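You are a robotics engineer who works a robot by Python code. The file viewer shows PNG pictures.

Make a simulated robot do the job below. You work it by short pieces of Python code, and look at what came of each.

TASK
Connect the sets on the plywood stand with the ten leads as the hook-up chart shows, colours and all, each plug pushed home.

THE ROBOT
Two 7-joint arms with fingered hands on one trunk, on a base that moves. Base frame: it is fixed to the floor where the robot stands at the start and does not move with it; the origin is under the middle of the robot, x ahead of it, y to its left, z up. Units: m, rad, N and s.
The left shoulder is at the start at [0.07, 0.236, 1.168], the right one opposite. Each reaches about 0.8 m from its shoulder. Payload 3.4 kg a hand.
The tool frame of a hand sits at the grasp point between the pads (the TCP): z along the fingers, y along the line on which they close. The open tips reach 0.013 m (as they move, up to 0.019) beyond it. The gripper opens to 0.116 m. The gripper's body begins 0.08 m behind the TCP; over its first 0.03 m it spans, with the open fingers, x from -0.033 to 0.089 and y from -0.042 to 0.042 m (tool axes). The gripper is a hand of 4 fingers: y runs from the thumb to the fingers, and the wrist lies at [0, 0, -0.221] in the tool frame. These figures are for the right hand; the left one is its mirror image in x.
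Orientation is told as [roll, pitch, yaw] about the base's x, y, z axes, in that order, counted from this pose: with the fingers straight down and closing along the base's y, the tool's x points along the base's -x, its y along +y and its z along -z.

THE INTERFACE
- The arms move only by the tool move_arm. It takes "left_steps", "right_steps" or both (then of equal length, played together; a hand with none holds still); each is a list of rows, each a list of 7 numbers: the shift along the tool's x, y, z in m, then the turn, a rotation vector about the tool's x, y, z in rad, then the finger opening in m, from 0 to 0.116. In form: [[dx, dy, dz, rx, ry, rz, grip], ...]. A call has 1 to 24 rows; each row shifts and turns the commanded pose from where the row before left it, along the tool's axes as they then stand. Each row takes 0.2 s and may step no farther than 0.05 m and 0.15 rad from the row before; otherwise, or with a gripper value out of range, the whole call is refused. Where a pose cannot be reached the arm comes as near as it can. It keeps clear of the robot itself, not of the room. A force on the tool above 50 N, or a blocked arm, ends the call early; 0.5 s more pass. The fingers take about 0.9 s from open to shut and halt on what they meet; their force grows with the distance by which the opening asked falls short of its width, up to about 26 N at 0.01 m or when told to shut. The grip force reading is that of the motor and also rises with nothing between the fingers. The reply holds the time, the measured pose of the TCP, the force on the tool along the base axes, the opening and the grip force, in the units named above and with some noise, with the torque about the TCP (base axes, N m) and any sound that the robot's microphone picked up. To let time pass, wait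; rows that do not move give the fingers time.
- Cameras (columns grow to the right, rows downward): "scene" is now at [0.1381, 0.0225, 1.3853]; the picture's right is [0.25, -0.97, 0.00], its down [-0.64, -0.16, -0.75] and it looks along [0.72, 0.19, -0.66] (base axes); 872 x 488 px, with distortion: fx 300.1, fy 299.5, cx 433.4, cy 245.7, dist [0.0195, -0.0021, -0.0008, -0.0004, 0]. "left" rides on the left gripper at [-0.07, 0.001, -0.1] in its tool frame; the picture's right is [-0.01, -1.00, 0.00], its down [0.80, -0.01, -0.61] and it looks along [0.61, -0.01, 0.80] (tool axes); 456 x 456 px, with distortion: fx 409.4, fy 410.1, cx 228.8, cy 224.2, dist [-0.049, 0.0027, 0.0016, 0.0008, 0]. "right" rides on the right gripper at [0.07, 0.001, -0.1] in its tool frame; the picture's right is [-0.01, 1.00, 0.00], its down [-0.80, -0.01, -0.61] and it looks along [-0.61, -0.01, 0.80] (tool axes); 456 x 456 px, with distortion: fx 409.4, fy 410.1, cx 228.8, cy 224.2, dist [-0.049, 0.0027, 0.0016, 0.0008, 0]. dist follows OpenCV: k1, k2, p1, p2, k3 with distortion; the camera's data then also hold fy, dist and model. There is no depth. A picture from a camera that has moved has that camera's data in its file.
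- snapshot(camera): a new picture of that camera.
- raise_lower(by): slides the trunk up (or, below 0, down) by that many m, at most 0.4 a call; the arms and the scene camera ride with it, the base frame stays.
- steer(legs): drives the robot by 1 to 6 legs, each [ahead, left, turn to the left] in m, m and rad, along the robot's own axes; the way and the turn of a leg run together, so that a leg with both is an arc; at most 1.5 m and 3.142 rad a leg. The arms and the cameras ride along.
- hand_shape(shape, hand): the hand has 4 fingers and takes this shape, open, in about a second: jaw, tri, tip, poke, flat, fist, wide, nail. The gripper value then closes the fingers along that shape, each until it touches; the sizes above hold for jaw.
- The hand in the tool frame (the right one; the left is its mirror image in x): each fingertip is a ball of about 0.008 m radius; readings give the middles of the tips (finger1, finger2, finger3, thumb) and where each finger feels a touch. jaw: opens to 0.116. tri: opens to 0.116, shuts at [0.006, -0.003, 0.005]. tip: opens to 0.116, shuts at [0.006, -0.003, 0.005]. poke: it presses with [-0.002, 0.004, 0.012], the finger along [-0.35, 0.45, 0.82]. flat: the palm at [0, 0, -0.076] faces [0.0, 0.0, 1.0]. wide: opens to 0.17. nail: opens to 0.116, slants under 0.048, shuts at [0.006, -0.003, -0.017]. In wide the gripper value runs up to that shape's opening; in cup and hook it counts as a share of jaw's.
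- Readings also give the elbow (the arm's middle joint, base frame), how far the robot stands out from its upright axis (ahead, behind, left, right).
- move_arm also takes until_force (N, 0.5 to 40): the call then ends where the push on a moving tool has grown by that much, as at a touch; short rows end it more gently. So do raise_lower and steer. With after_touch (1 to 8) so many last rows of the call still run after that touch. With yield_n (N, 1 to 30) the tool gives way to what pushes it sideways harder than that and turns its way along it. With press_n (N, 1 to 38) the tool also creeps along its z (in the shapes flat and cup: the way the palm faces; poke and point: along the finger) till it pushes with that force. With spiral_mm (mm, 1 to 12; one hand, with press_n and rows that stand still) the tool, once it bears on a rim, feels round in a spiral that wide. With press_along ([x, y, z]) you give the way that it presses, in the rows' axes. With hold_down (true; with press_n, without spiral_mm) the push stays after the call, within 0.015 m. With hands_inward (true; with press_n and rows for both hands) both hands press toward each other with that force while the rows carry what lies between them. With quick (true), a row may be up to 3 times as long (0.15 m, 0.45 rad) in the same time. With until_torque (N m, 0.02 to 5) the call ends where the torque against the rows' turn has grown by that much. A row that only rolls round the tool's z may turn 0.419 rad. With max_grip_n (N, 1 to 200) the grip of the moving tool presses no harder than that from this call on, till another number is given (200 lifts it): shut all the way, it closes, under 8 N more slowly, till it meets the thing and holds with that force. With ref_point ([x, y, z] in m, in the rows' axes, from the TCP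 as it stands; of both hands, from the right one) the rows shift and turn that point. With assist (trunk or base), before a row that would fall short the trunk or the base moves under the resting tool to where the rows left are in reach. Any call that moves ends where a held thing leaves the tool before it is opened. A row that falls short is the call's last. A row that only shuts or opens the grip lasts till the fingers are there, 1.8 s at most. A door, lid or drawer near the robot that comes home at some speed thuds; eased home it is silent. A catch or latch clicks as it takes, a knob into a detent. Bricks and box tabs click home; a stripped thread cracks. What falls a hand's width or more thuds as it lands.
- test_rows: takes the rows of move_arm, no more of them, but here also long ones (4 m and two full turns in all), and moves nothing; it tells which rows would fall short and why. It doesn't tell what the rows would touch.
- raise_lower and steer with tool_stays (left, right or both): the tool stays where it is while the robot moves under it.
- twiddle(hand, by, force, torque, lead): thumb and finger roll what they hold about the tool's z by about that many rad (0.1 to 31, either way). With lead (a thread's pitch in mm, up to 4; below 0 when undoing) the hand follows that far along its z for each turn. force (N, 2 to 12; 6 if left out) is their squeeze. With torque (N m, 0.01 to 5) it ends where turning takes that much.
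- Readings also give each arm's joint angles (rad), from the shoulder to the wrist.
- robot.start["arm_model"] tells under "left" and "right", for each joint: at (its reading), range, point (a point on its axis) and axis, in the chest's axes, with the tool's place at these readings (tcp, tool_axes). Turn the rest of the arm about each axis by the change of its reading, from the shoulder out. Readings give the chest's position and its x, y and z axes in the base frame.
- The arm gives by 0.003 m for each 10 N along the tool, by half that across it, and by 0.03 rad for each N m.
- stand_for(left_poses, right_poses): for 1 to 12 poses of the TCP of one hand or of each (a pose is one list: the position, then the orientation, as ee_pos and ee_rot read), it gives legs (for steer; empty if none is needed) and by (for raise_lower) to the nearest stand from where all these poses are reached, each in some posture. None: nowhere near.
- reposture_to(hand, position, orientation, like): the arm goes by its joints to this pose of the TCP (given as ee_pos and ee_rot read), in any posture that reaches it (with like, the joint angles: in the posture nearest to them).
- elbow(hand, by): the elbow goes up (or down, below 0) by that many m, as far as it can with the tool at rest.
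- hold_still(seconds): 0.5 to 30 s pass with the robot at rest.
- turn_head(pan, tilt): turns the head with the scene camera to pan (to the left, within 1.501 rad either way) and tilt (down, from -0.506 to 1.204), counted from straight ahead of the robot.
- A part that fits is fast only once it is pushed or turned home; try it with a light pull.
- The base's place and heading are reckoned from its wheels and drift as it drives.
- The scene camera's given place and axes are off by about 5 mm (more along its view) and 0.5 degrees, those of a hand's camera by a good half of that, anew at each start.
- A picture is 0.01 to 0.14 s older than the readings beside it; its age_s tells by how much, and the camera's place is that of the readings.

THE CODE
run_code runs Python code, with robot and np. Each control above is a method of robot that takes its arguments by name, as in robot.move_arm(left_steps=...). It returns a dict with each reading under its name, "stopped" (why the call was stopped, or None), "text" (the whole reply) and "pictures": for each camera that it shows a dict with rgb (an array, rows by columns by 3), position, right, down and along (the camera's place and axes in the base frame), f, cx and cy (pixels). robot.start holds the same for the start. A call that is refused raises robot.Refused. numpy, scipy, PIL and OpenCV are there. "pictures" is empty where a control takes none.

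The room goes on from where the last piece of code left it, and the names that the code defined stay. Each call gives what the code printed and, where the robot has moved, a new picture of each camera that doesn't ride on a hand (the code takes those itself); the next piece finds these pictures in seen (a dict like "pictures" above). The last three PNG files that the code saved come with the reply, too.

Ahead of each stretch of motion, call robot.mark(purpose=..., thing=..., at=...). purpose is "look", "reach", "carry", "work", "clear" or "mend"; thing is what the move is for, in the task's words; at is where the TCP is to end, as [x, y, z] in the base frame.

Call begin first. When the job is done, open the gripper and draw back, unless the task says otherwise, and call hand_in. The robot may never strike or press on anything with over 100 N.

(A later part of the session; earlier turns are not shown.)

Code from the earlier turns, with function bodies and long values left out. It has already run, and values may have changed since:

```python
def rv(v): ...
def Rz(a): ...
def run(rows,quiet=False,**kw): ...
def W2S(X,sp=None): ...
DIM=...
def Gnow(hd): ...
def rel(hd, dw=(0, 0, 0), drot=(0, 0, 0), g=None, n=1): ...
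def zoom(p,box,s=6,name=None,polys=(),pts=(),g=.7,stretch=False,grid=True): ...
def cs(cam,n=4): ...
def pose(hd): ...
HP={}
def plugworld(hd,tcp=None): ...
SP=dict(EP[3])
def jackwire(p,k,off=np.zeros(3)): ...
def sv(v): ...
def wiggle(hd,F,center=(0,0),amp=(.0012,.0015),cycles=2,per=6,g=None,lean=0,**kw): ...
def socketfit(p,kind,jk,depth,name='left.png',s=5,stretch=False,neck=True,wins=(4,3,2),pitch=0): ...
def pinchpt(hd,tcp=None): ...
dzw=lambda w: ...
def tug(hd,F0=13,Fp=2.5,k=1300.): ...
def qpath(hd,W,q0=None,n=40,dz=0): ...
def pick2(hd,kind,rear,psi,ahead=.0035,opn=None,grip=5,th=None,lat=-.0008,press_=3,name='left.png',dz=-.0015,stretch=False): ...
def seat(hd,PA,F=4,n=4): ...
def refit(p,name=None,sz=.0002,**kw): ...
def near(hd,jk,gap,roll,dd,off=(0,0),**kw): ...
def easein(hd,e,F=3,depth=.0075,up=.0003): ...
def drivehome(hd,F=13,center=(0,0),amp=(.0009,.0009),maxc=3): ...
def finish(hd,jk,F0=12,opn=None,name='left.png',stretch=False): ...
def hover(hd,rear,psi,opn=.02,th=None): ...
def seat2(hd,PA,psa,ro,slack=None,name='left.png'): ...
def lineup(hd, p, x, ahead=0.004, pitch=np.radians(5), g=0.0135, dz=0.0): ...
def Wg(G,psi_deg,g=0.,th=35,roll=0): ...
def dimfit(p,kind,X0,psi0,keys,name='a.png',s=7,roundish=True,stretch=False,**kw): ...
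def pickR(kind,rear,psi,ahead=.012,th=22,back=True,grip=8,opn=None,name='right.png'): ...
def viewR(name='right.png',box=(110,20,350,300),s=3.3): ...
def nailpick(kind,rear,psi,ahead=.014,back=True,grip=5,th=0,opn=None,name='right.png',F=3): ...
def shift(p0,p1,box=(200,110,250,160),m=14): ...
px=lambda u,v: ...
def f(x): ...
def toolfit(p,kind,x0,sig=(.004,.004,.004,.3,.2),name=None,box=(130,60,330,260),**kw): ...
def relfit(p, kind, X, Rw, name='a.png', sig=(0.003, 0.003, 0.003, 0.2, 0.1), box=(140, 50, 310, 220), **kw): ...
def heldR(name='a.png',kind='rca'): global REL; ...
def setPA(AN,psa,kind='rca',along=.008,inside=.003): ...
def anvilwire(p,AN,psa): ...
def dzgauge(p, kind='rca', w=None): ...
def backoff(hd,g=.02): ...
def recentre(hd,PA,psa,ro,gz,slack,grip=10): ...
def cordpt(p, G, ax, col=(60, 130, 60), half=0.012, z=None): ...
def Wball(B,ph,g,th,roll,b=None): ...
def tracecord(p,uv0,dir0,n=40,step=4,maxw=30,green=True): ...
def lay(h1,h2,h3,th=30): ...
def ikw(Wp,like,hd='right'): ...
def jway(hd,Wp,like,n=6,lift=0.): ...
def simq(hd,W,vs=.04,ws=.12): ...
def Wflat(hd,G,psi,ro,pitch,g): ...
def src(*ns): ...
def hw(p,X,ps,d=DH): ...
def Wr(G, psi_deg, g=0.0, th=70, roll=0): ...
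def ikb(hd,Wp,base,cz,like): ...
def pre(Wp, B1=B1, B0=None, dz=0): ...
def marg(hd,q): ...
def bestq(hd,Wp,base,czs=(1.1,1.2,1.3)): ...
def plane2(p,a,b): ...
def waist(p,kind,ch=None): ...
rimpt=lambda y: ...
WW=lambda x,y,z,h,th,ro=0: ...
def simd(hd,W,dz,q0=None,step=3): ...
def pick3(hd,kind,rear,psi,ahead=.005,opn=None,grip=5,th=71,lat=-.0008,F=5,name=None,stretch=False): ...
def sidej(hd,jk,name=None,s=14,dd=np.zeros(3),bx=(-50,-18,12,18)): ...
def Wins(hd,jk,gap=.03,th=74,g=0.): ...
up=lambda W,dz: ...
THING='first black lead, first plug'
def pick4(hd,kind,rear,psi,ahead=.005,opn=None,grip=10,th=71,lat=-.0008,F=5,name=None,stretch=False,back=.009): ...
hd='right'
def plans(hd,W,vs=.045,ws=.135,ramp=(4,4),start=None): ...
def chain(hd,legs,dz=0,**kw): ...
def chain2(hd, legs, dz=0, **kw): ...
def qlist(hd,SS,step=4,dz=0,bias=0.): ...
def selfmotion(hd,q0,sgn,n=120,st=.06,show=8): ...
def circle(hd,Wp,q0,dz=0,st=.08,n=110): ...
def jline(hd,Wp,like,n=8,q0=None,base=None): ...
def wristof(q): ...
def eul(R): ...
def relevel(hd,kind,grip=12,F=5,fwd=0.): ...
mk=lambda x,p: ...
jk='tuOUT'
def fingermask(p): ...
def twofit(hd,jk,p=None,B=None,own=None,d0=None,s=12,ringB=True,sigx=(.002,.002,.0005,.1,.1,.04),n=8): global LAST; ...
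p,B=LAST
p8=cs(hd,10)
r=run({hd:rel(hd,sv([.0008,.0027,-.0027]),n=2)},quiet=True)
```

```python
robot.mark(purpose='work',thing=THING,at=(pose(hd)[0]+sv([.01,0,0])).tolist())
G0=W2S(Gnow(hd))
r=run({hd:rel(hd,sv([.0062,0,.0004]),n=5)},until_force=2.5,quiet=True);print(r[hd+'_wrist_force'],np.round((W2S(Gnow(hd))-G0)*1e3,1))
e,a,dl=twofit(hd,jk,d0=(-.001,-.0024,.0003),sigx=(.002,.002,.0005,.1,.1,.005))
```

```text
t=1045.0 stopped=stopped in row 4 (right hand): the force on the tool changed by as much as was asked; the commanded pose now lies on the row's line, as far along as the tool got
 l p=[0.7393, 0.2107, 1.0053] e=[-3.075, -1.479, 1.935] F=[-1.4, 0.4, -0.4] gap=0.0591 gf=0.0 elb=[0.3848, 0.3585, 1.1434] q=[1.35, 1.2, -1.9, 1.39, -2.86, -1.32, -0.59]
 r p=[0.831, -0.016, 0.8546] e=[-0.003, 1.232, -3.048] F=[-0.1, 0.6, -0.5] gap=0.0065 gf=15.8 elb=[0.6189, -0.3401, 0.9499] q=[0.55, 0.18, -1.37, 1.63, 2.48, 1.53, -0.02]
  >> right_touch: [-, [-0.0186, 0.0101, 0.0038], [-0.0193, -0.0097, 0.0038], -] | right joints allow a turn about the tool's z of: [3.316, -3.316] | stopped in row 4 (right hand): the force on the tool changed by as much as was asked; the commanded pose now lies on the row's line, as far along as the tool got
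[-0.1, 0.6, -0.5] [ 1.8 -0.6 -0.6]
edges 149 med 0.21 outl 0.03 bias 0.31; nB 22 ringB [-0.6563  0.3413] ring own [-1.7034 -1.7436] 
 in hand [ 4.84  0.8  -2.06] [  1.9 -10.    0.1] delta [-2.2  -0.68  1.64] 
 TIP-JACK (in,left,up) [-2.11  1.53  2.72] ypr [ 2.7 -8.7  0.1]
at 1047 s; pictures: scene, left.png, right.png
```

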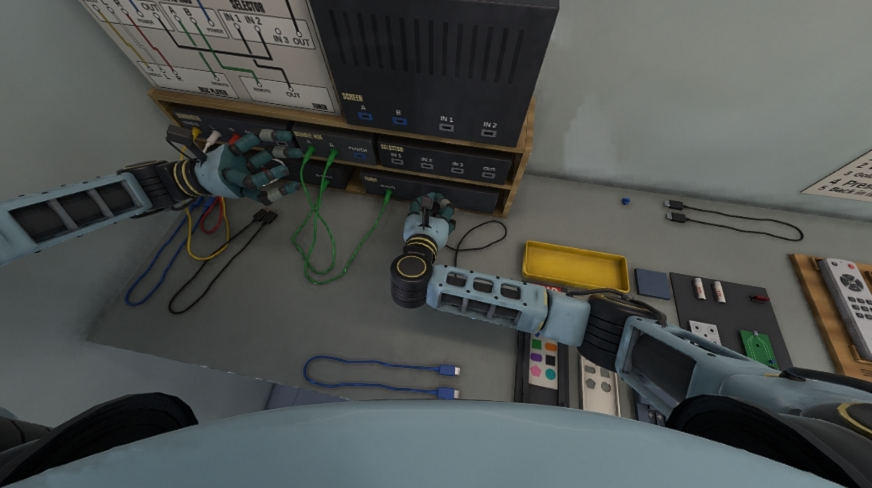

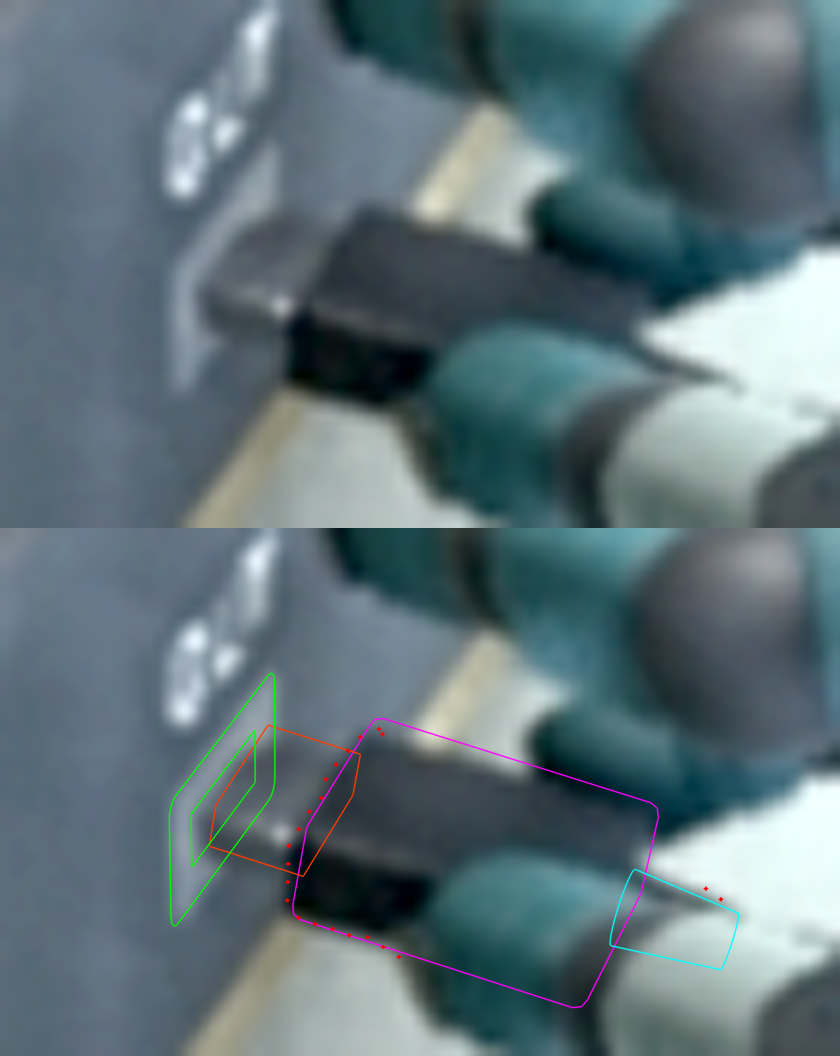

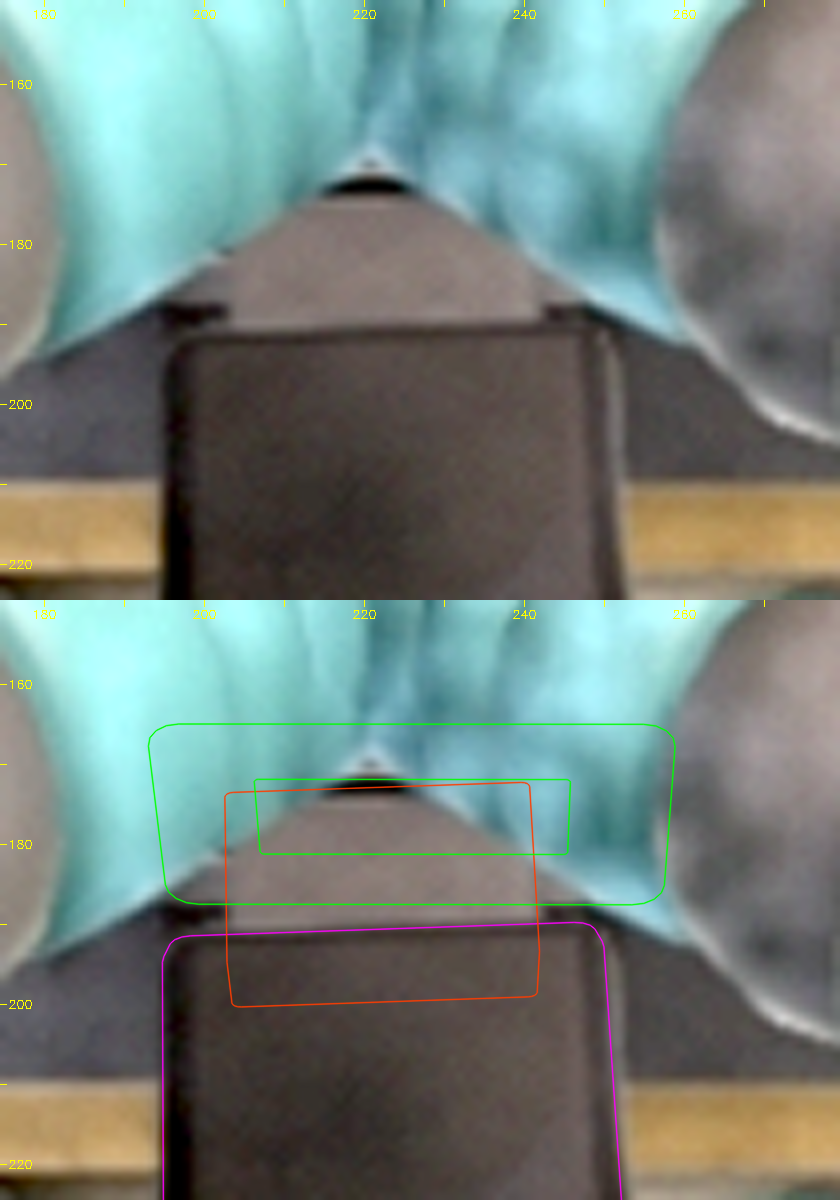

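```python
def about(hd,P,drot,dw,n=3):
    # turn the hand by drot (stand axes) about the world point P and shift by dw (stand axes)
    o,R=pose(hd);Q=rv(sv(drot));return rel(hd,(Q@(o-P)+P-o)+sv(dw),sv(drot),n=n)
tip=plugworld(hd)[2]
r=run({hd:about(hd,tip,np.radians([0,7.5,-2]),[-.0006,0,.0005])},quiet=True,max_grip_n=24);print(r[hd+'_wrist_force'])
e,a,dl=twofit(hd,jk,own=(-6.3,np.nan),d0=(-.001,-.0024,.0003),sigx=(.002,.002,.0005,.1,.1,.005))
```

```text
[-0.5, 1.1, -0.2]
edges 152 med 0.30 outl 0.07 bias 0.35; nB 22 ringB [-0.7105  0.5382] ring own [-6.3  nan] 
 in hand [ 4.9   0.85 -2.08] [ 1.3 -7.   0.1] delta [-1.31 -2.32  1.87] 
 TIP-JACK (in,left,up) [-2.51 -0.53  1.86] ypr [ 0.1  1.9 -0. ]
at 1053 s; pictures: scene, left.png, right.png
```

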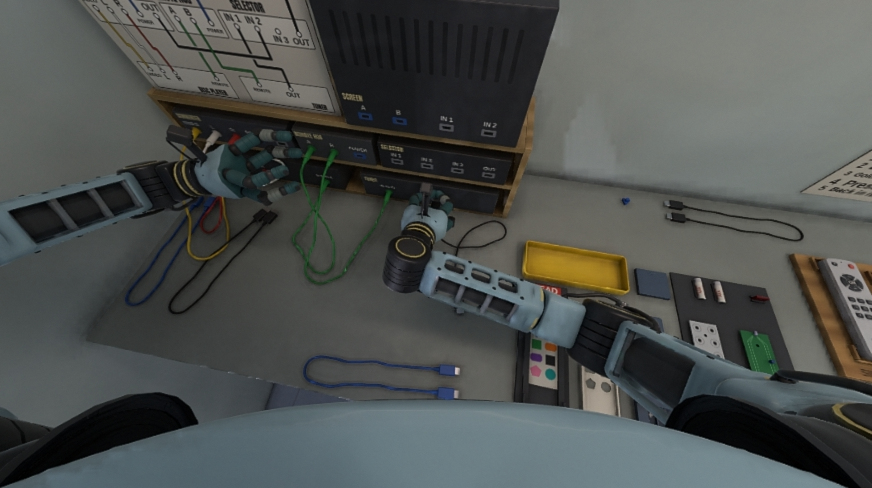

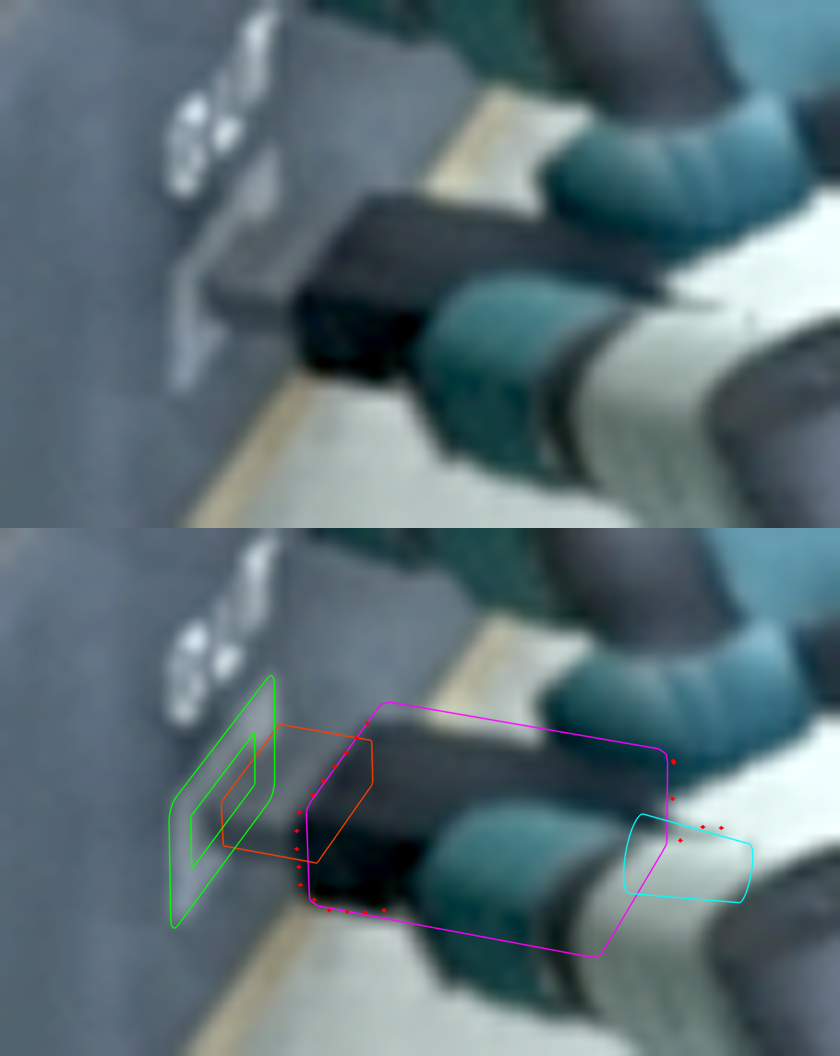

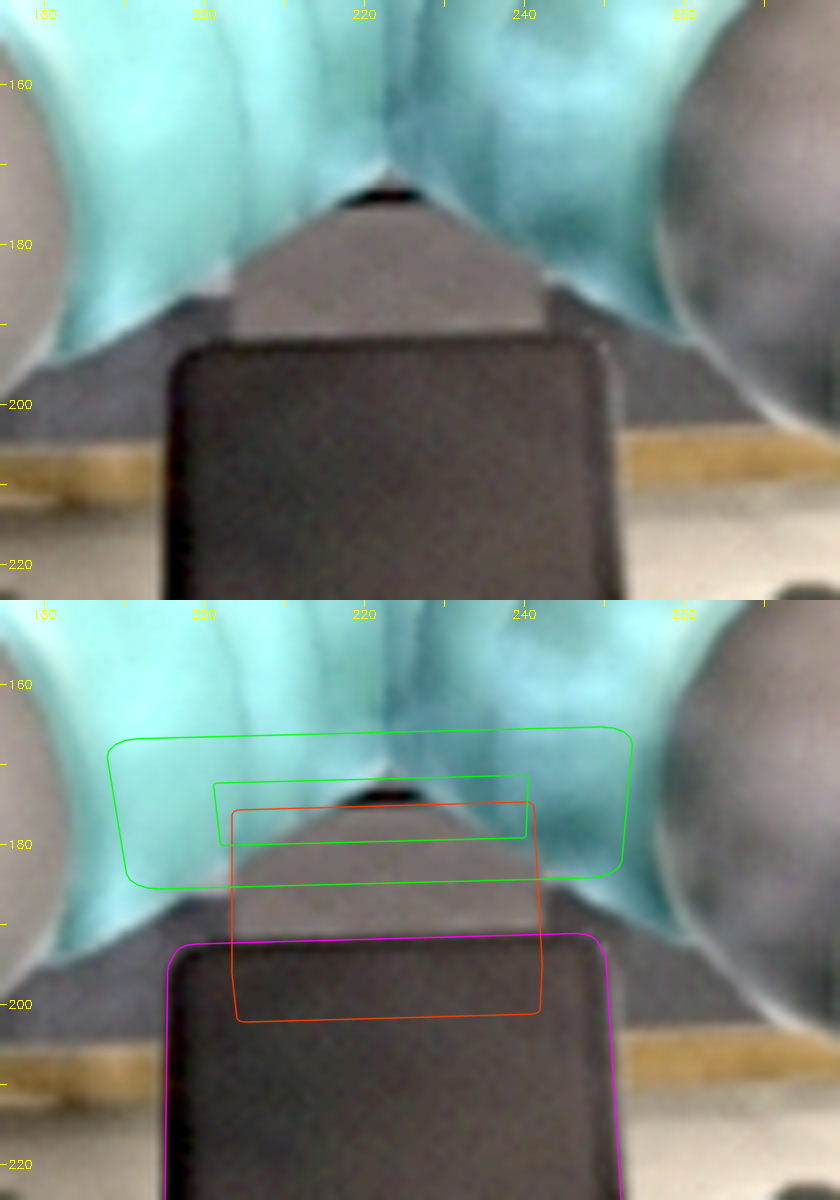

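```python
G0=W2S(Gnow(hd))
r=wiggle(hd,2.5,center=(.0002,0),amp=(.0008,.0008),cycles=1,per=8,quiet=True);print(r['t'],r[hd+'_wrist_force'],np.round((W2S(Gnow(hd))-G0)*1e3,1),r.get('heard'))
e,a,dl=twofit(hd,jk,own=(-6.3,np.nan),d0=(-.001,-.0024,.0003),sigx=(.002,.002,.0005,.1,.1,.005))
```

```text
1057.1 [-2.1, 0.6, -0.4] [ 1.1 -0.8  1.3] None
edges 152 med 0.26 outl 0.08 bias 0.43; nB 22 ringB [-0.5253  0.2932] ring own [-6.3  nan] 
 in hand [ 4.98  0.85 -2.16] [ 1.9 -6.   0.1] delta [-0.38 -2.33 -0.39] 
 TIP-JACK (in,left,up) [-0.49 -1.06  0.14] ypr [0.6 2.9 0.1]
at 1059 s; pictures: scene, left.png, right.png
```

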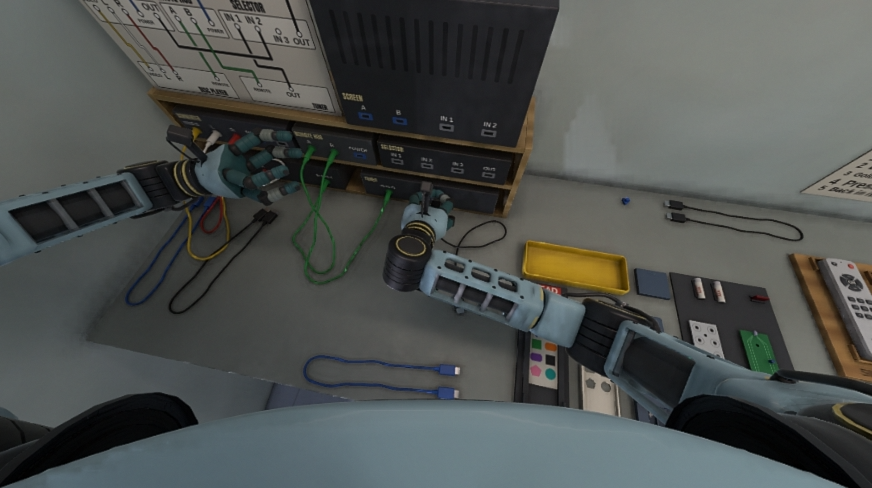

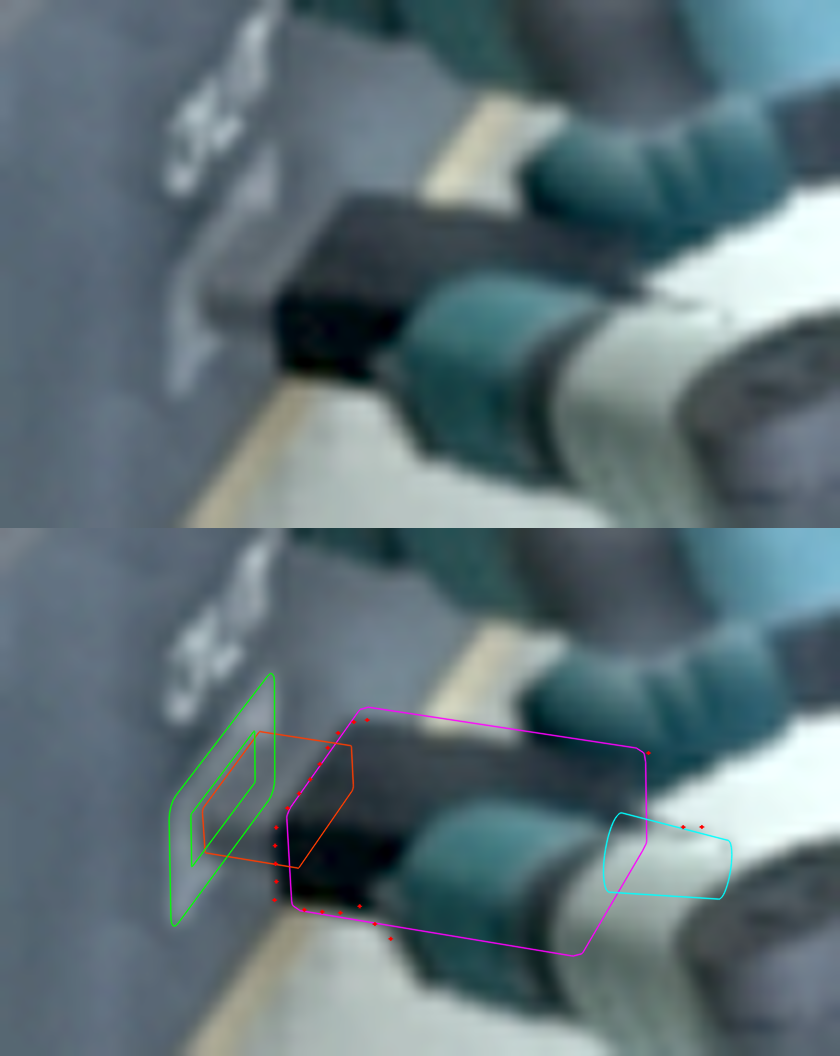

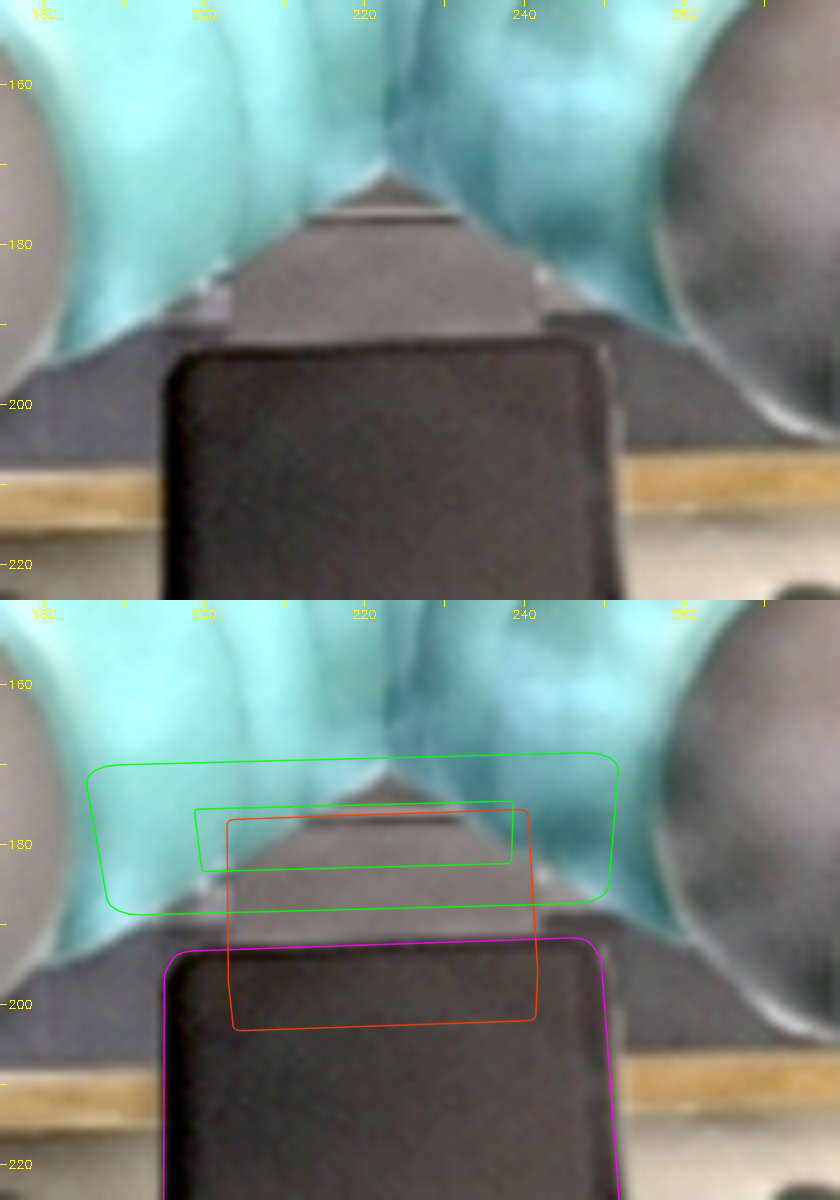

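```python
G0=W2S(Gnow(hd))
r=wiggle(hd,6,center=(0,-.0006),amp=(.0005,.0005),cycles=1,quiet=True);print(r['t'],r[hd+'_wrist_force'],np.round((W2S(Gnow(hd))-G0)*1e3,1),r.get('heard'),r.get(hd+'_touch'))
e,a,dl=twofit(hd,jk,own=(-4,np.nan),d0=(0,-.0015,0),sigx=(.002,.002,.0005,.1,.1,.005))
```

```text
1063.0 [-3.7, 0.9, 1.5] [1.8 1.4 0.5] None [None, [-0.019, 0.0106, 0.0041], [-0.0187, -0.0097, 0.0032], None]
edges 153 med 0.28 outl 0.07 bias 0.36; nB 20 ringB [-0.3568  0.2616] ring own [-4. nan] 
 in hand [ 5.28  0.88 -2.18] [ 1.6 -8.6  0.1] delta [-1.43 -1.45 -0.  ] 
 TIP-JACK (in,left,up) [0.05 1.15 2.12] ypr [0.4 0.3 0. ]
at 1065 s; pictures: scene, left.png, right.png
```

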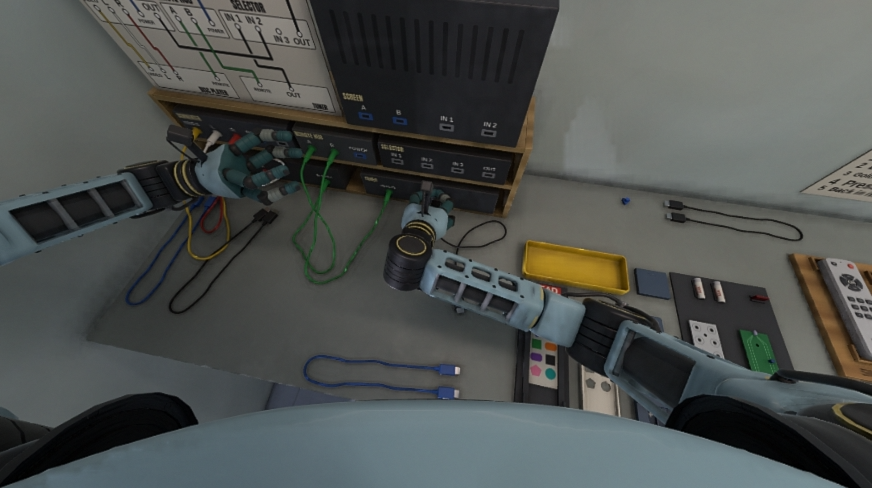

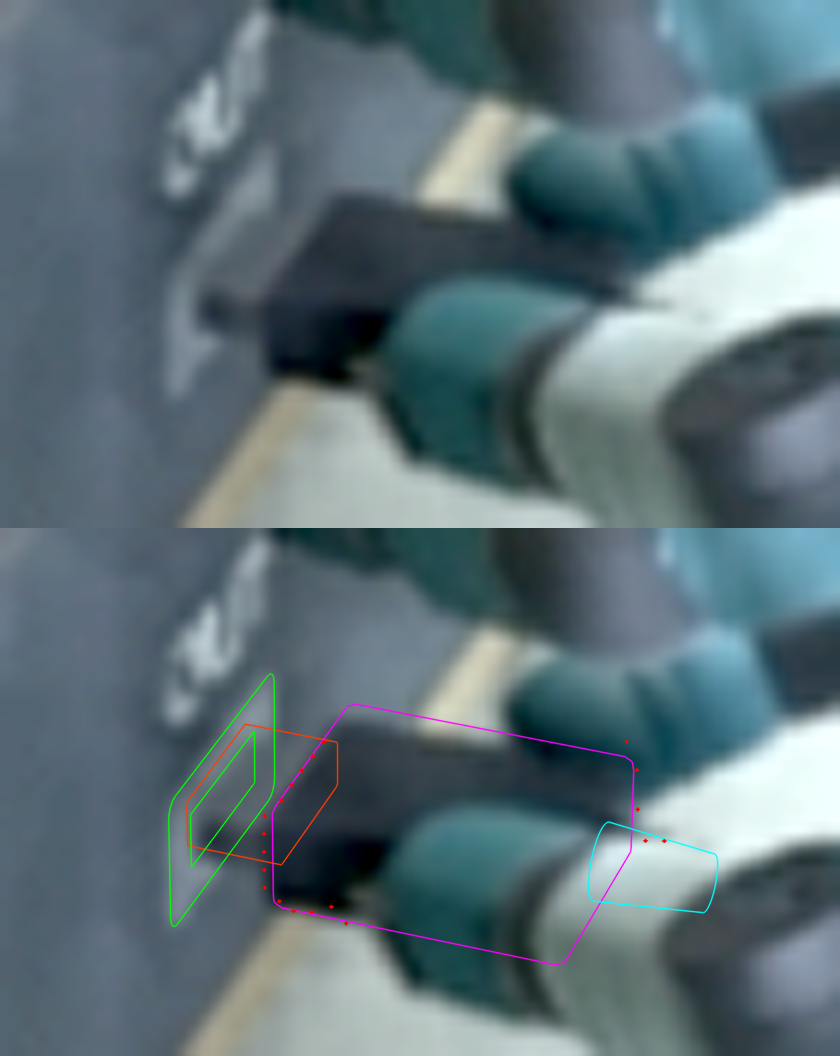

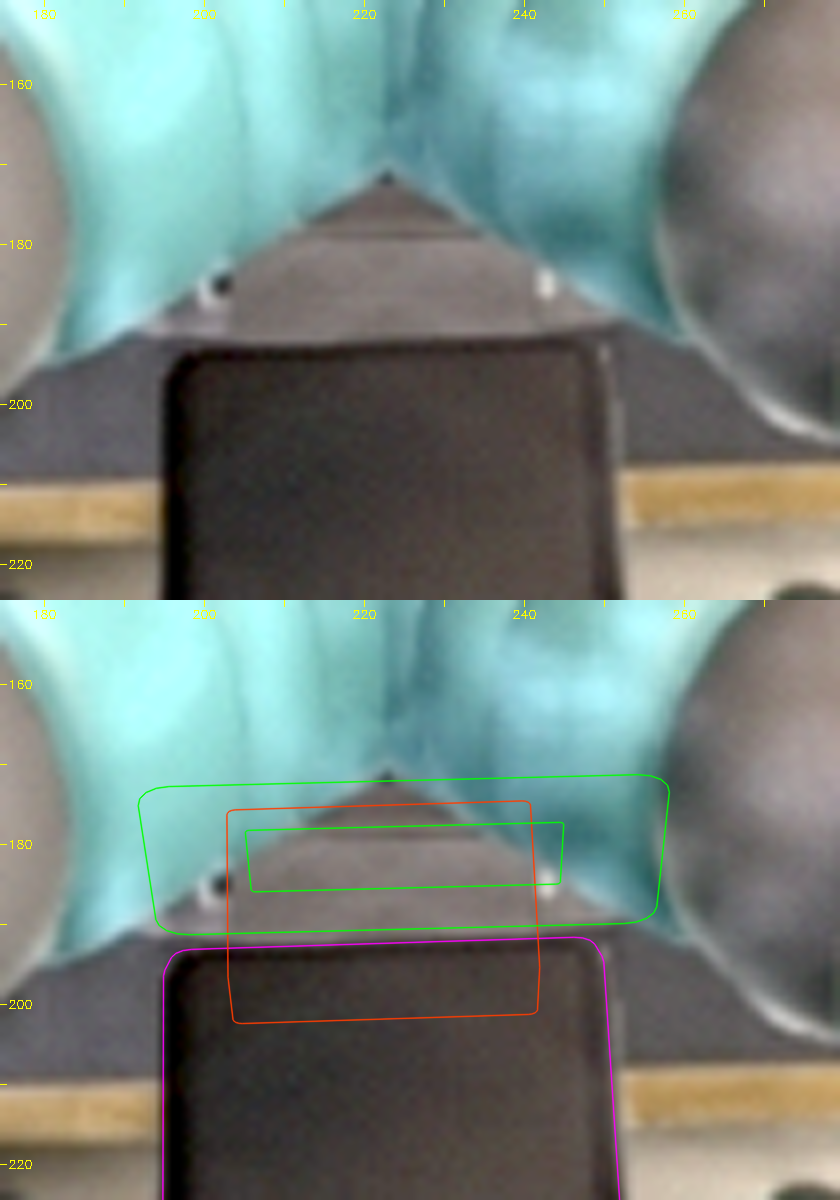

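```python
G0=W2S(Gnow(hd))
r=wiggle(hd,9,center=(0,0),amp=(.0005,.0005),cycles=1,lean=np.radians(9),quiet=True);print(r['t'],r[hd+'_wrist_force'],np.round((W2S(Gnow(hd))-G0)*1e3,1),r.get('heard'),r.get(hd+'_touch'))
e,a,dl=twofit(hd,jk,own=(np.nan,np.nan),d0=(0,-.002,0),sigx=(.002,.002,.0005,.1,.1,.005))
```

```text
1068.9 [-8.9, -0.6, -0.1] [ 3.1  0.1 -1.3] None [None, [-0.0189, 0.01, 0.0038], [-0.0192, -0.0104, 0.0046], None]
edges 135 med 0.29 outl 0.09 bias 0.36; nB 21 ringB [-0.4404 -1.32  ] ring own [nan nan] 
 in hand [ 6.19  0.69 -2.31] [ 0.6 -7.2  0.1] delta [-1.53 -1.88 -1.15] 
 TIP-JACK (in,left,up) [2.21 0.11 3.  ] ypr [-0.5 -6.8  0.2]
at 1071 s; pictures: scene, left.png, right.png
```

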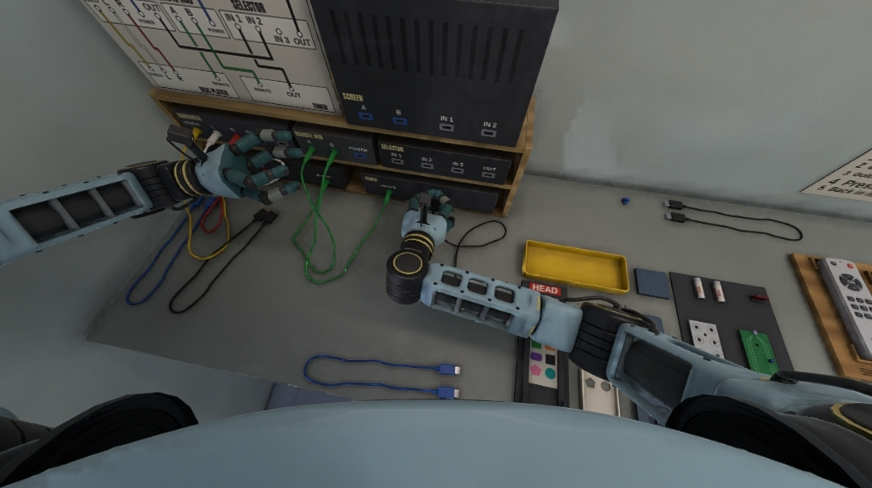

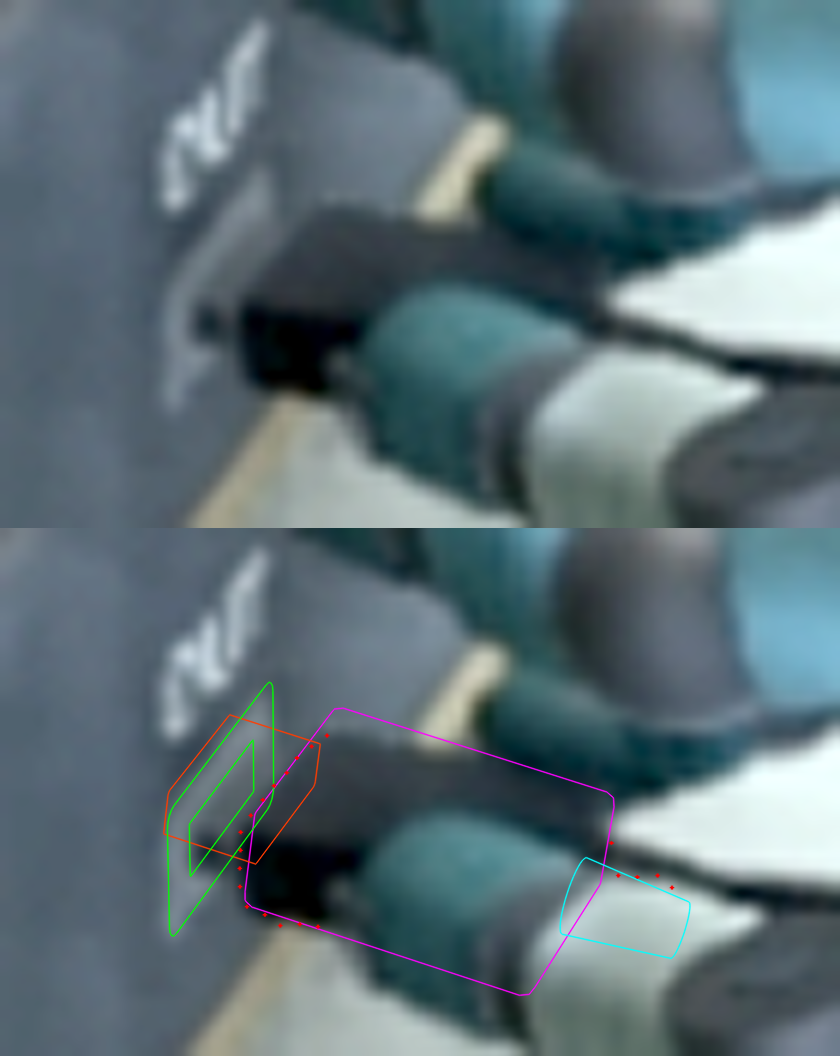

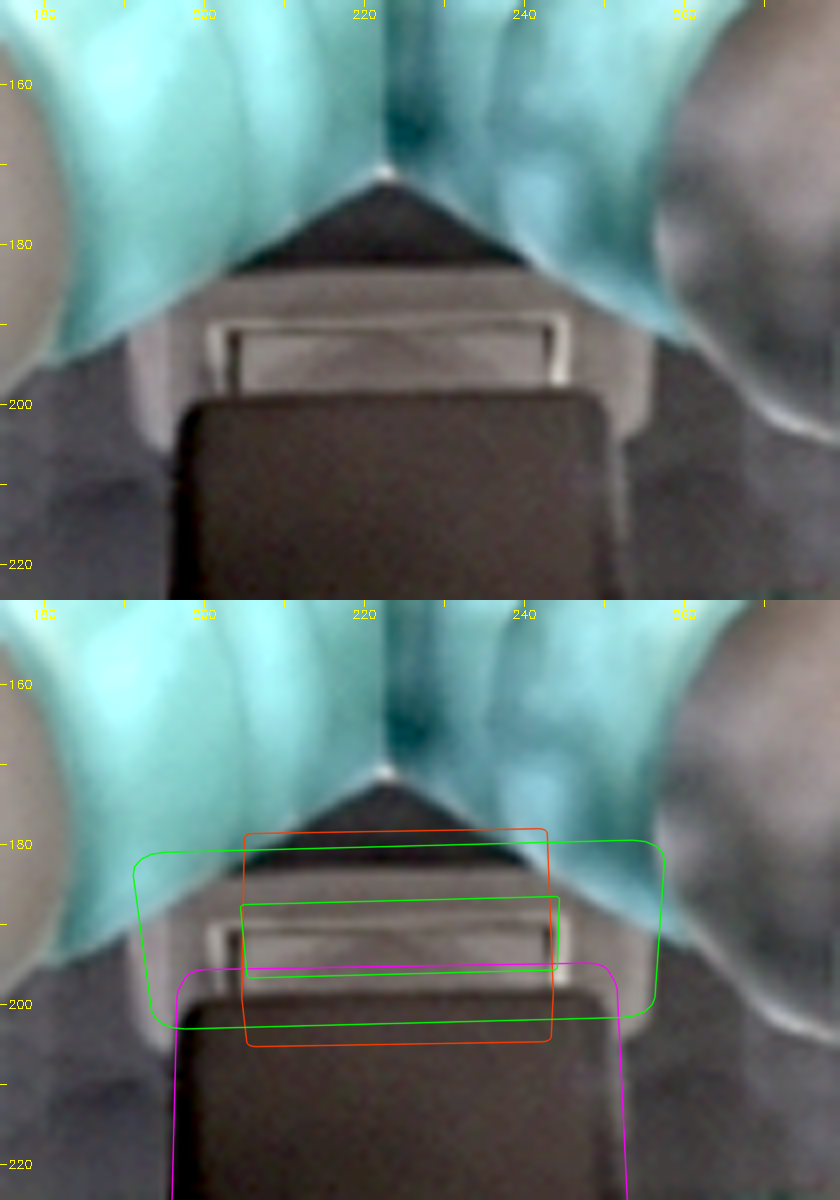

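```python
r=run({hd:[[0,0,0,0,0,0,0.]]},max_grip_n=200,quiet=True)
r=drivehome(hd,13,amp=(.0005,.0006),maxc=1);print(r.get(hd+'_touch'))
p=cs(hd,3);g,x=socketfit(p,'hdmi',jk,.006,name='right.png',neck=False,wins=(4,3,2),stretch=True)
B=sidej(hd,jk,bx=(-18,-32,52,22),s=10)
```

```text
1075.3 [-11.4, -1.3, 0.5] [ -24.  -255.9  840.6] None None
[None, [-0.019, 0.0103, 0.0033], [-0.0189, -0.0101, 0.0041], None]
edges 52 med 0.62 outl 0.12 bias 0.00; ring [ 0.1491 -1.3593] DEPTH 7.03 of 8.5 yaw 0.9 pitch 0.3
  G from rear face (ahead,left,up) mm [3.32 2.98 3.58]  G from socket axis [-24.58   2.57   3.71]
at 1080 s; pictures: scene, right.png, left.png
```

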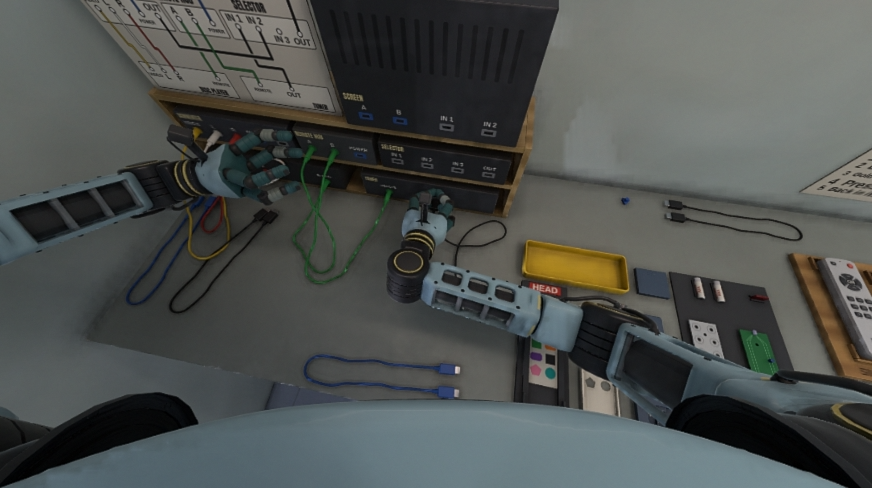

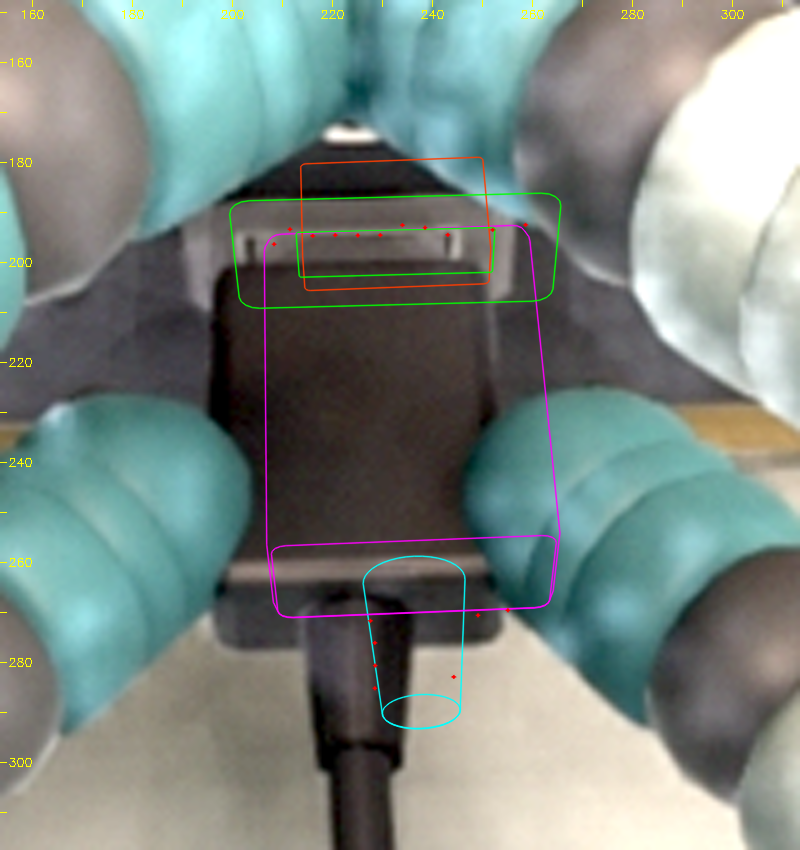

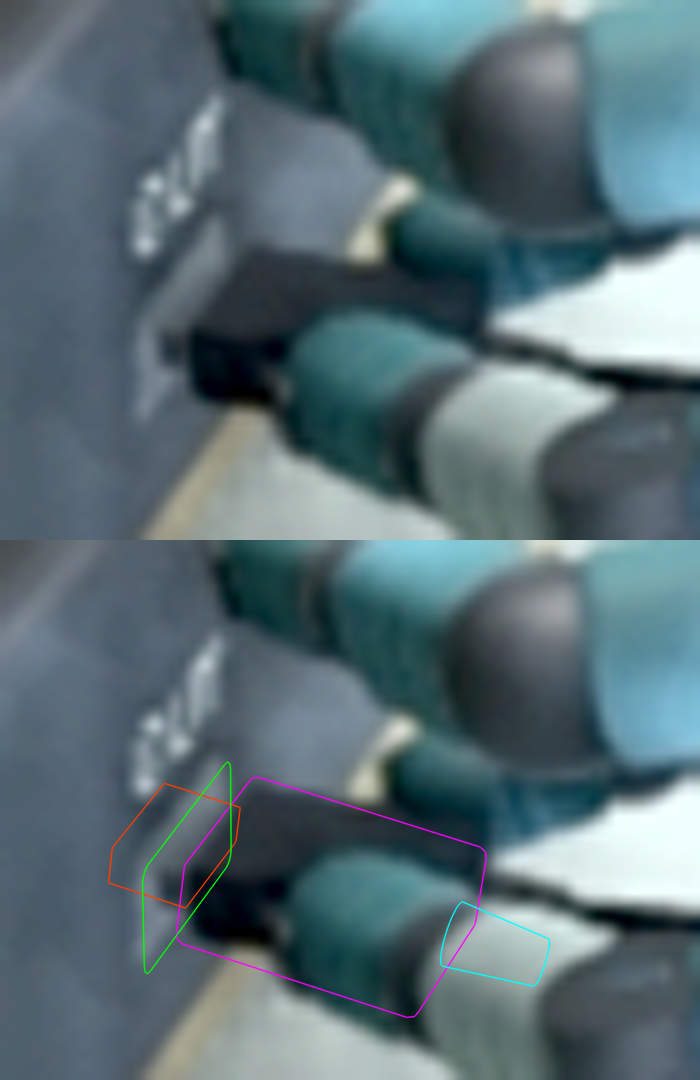

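```python
r=wiggle(hd,16.5,center=(0,0),amp=(.0006,.0007),cycles=1,lean=np.radians(7),quiet=True);print(r['t'],r[hd+'_wrist_force'],np.round(W2S(Gnow(hd))*1e3,1),r.get('heard'),r.get(hd+'_touch'))
p=cs(hd,3);zoom(p,(150,150,310,320),5,'right.png',stretch=True)
B=sidej(hd,jk,bx=(-18,-32,52,22),s=10)
```

```text
1084.0 [-16.1, -1.8, -2.5] [ -19.5 -255.3  840.2] snap [None, [-0.0187, 0.01, 0.0024], [-0.0191, -0.0098, 0.0031], None]
at 1087 s; pictures: scene, right.png, left.png
```

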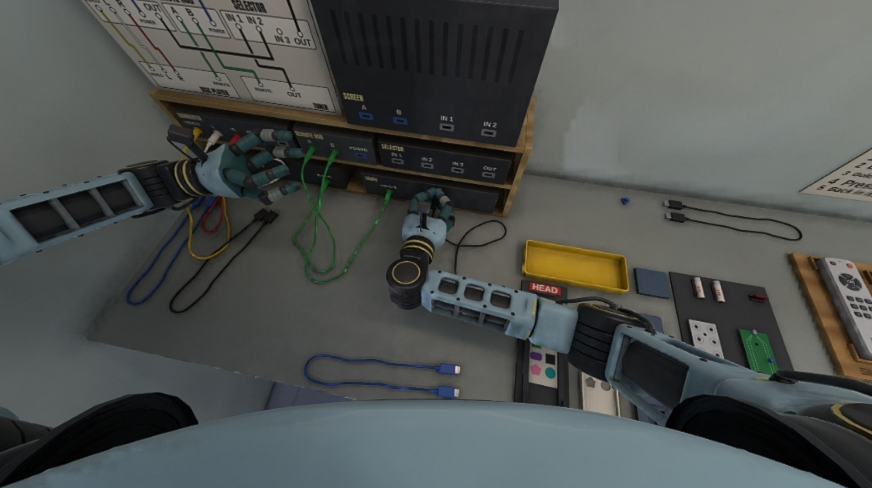

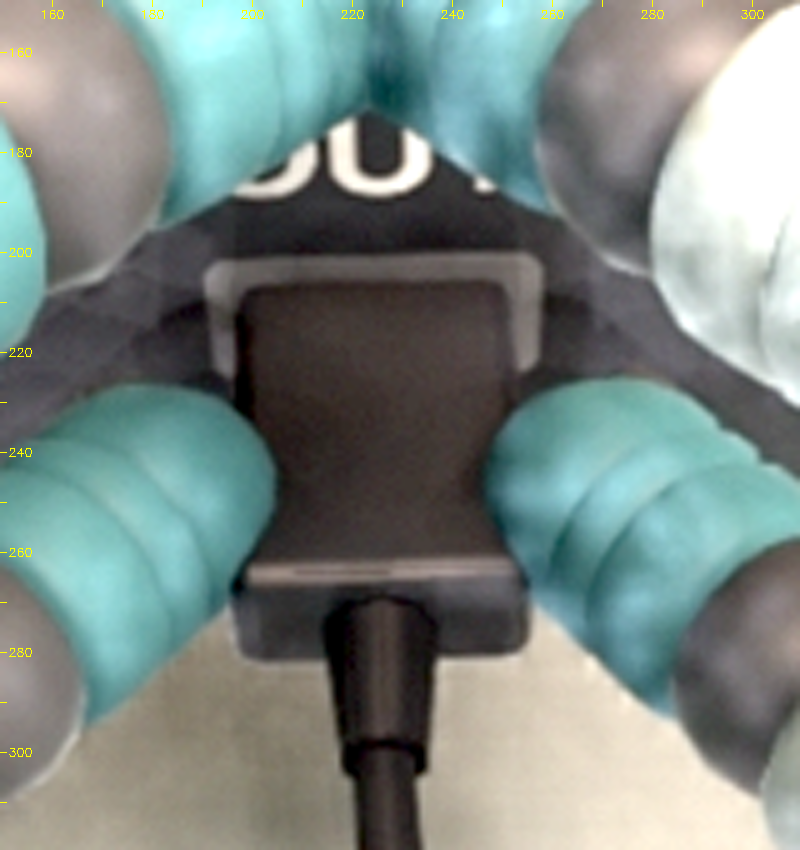

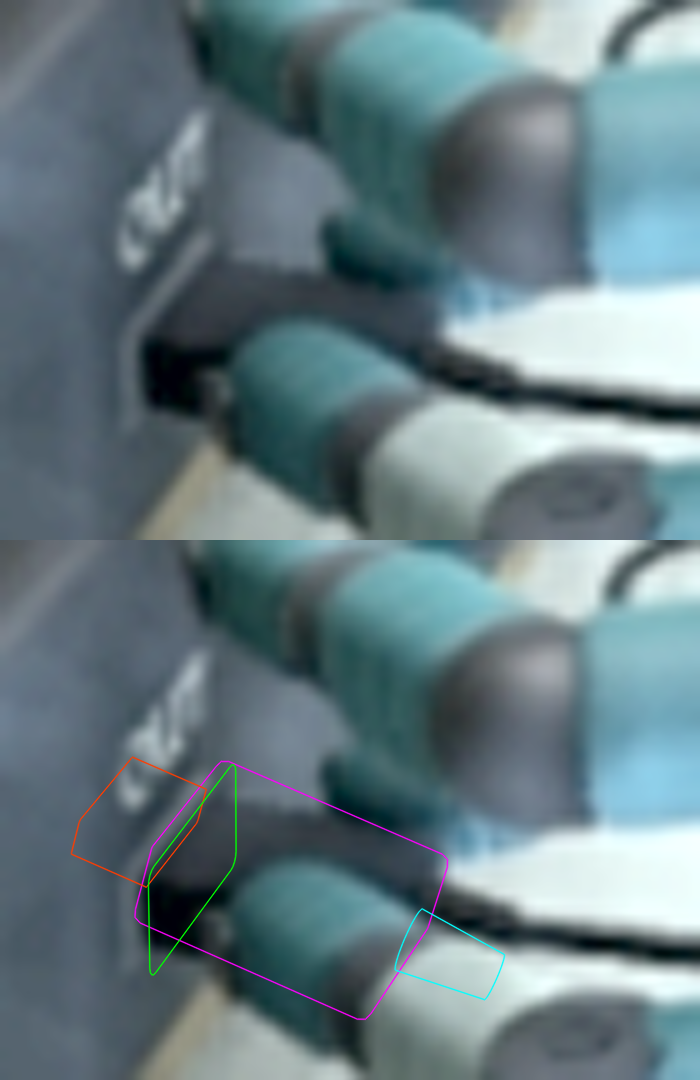

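```python
def finish2(hd,jk,F0=16,opn=None):
    k=HP[hd]['kind'];d=DIM[k];opn=opn or 2*d['W']+.008
    meanf=lambda r:Rz(-SP['yaw'])@np.array(r.get(hd+'_mean force',r[hd+'_wrist_force']))
    r=run({hd:rel(hd,sv([-F0*.00055,0,0]),n=3)+[[0,0,0,0,0,0,0.]]*2},quiet=True);f=meanf(r);print('pull (in,left,up) N',np.round(f,1),r.get('heard'))
    for i in range(2):
        if f[0]<1.2:
            r=run({hd:rel(hd,sv([-(2.8-f[0])*.0005,0,0]))+[[0,0,0,0,0,0,0.]]*2},quiet=True);f=meanf(r);print('pull (in,left,up) N',np.round(f,1),r.get('heard'))
    robot.mark(purpose='clear',thing=THING,at=(pose(hd)[0]+sv([-.04,0,.03])).tolist())
    r=run({hd:[[0,0,0,0,0,0,opn]]},quiet=True);print(r.get('heard'),r['t'])
    p=cs(hd,4);zoom(p,(150,150,310,320),5,hd+'.png',jackwire(p,jk)[:1],stretch=True);return p
p=finish2(hd,jk,16)
B=sidej(hd,jk,bx=(-18,-32,52,22),s=10)
```

```text
pull (in,left,up) N [-0.6  1.8 -1.1] None
pull (in,left,up) N [ 4.5  2.6 -1. ] None
None 1094.1
at 1094 s; pictures: scene, right.png, left.png
```

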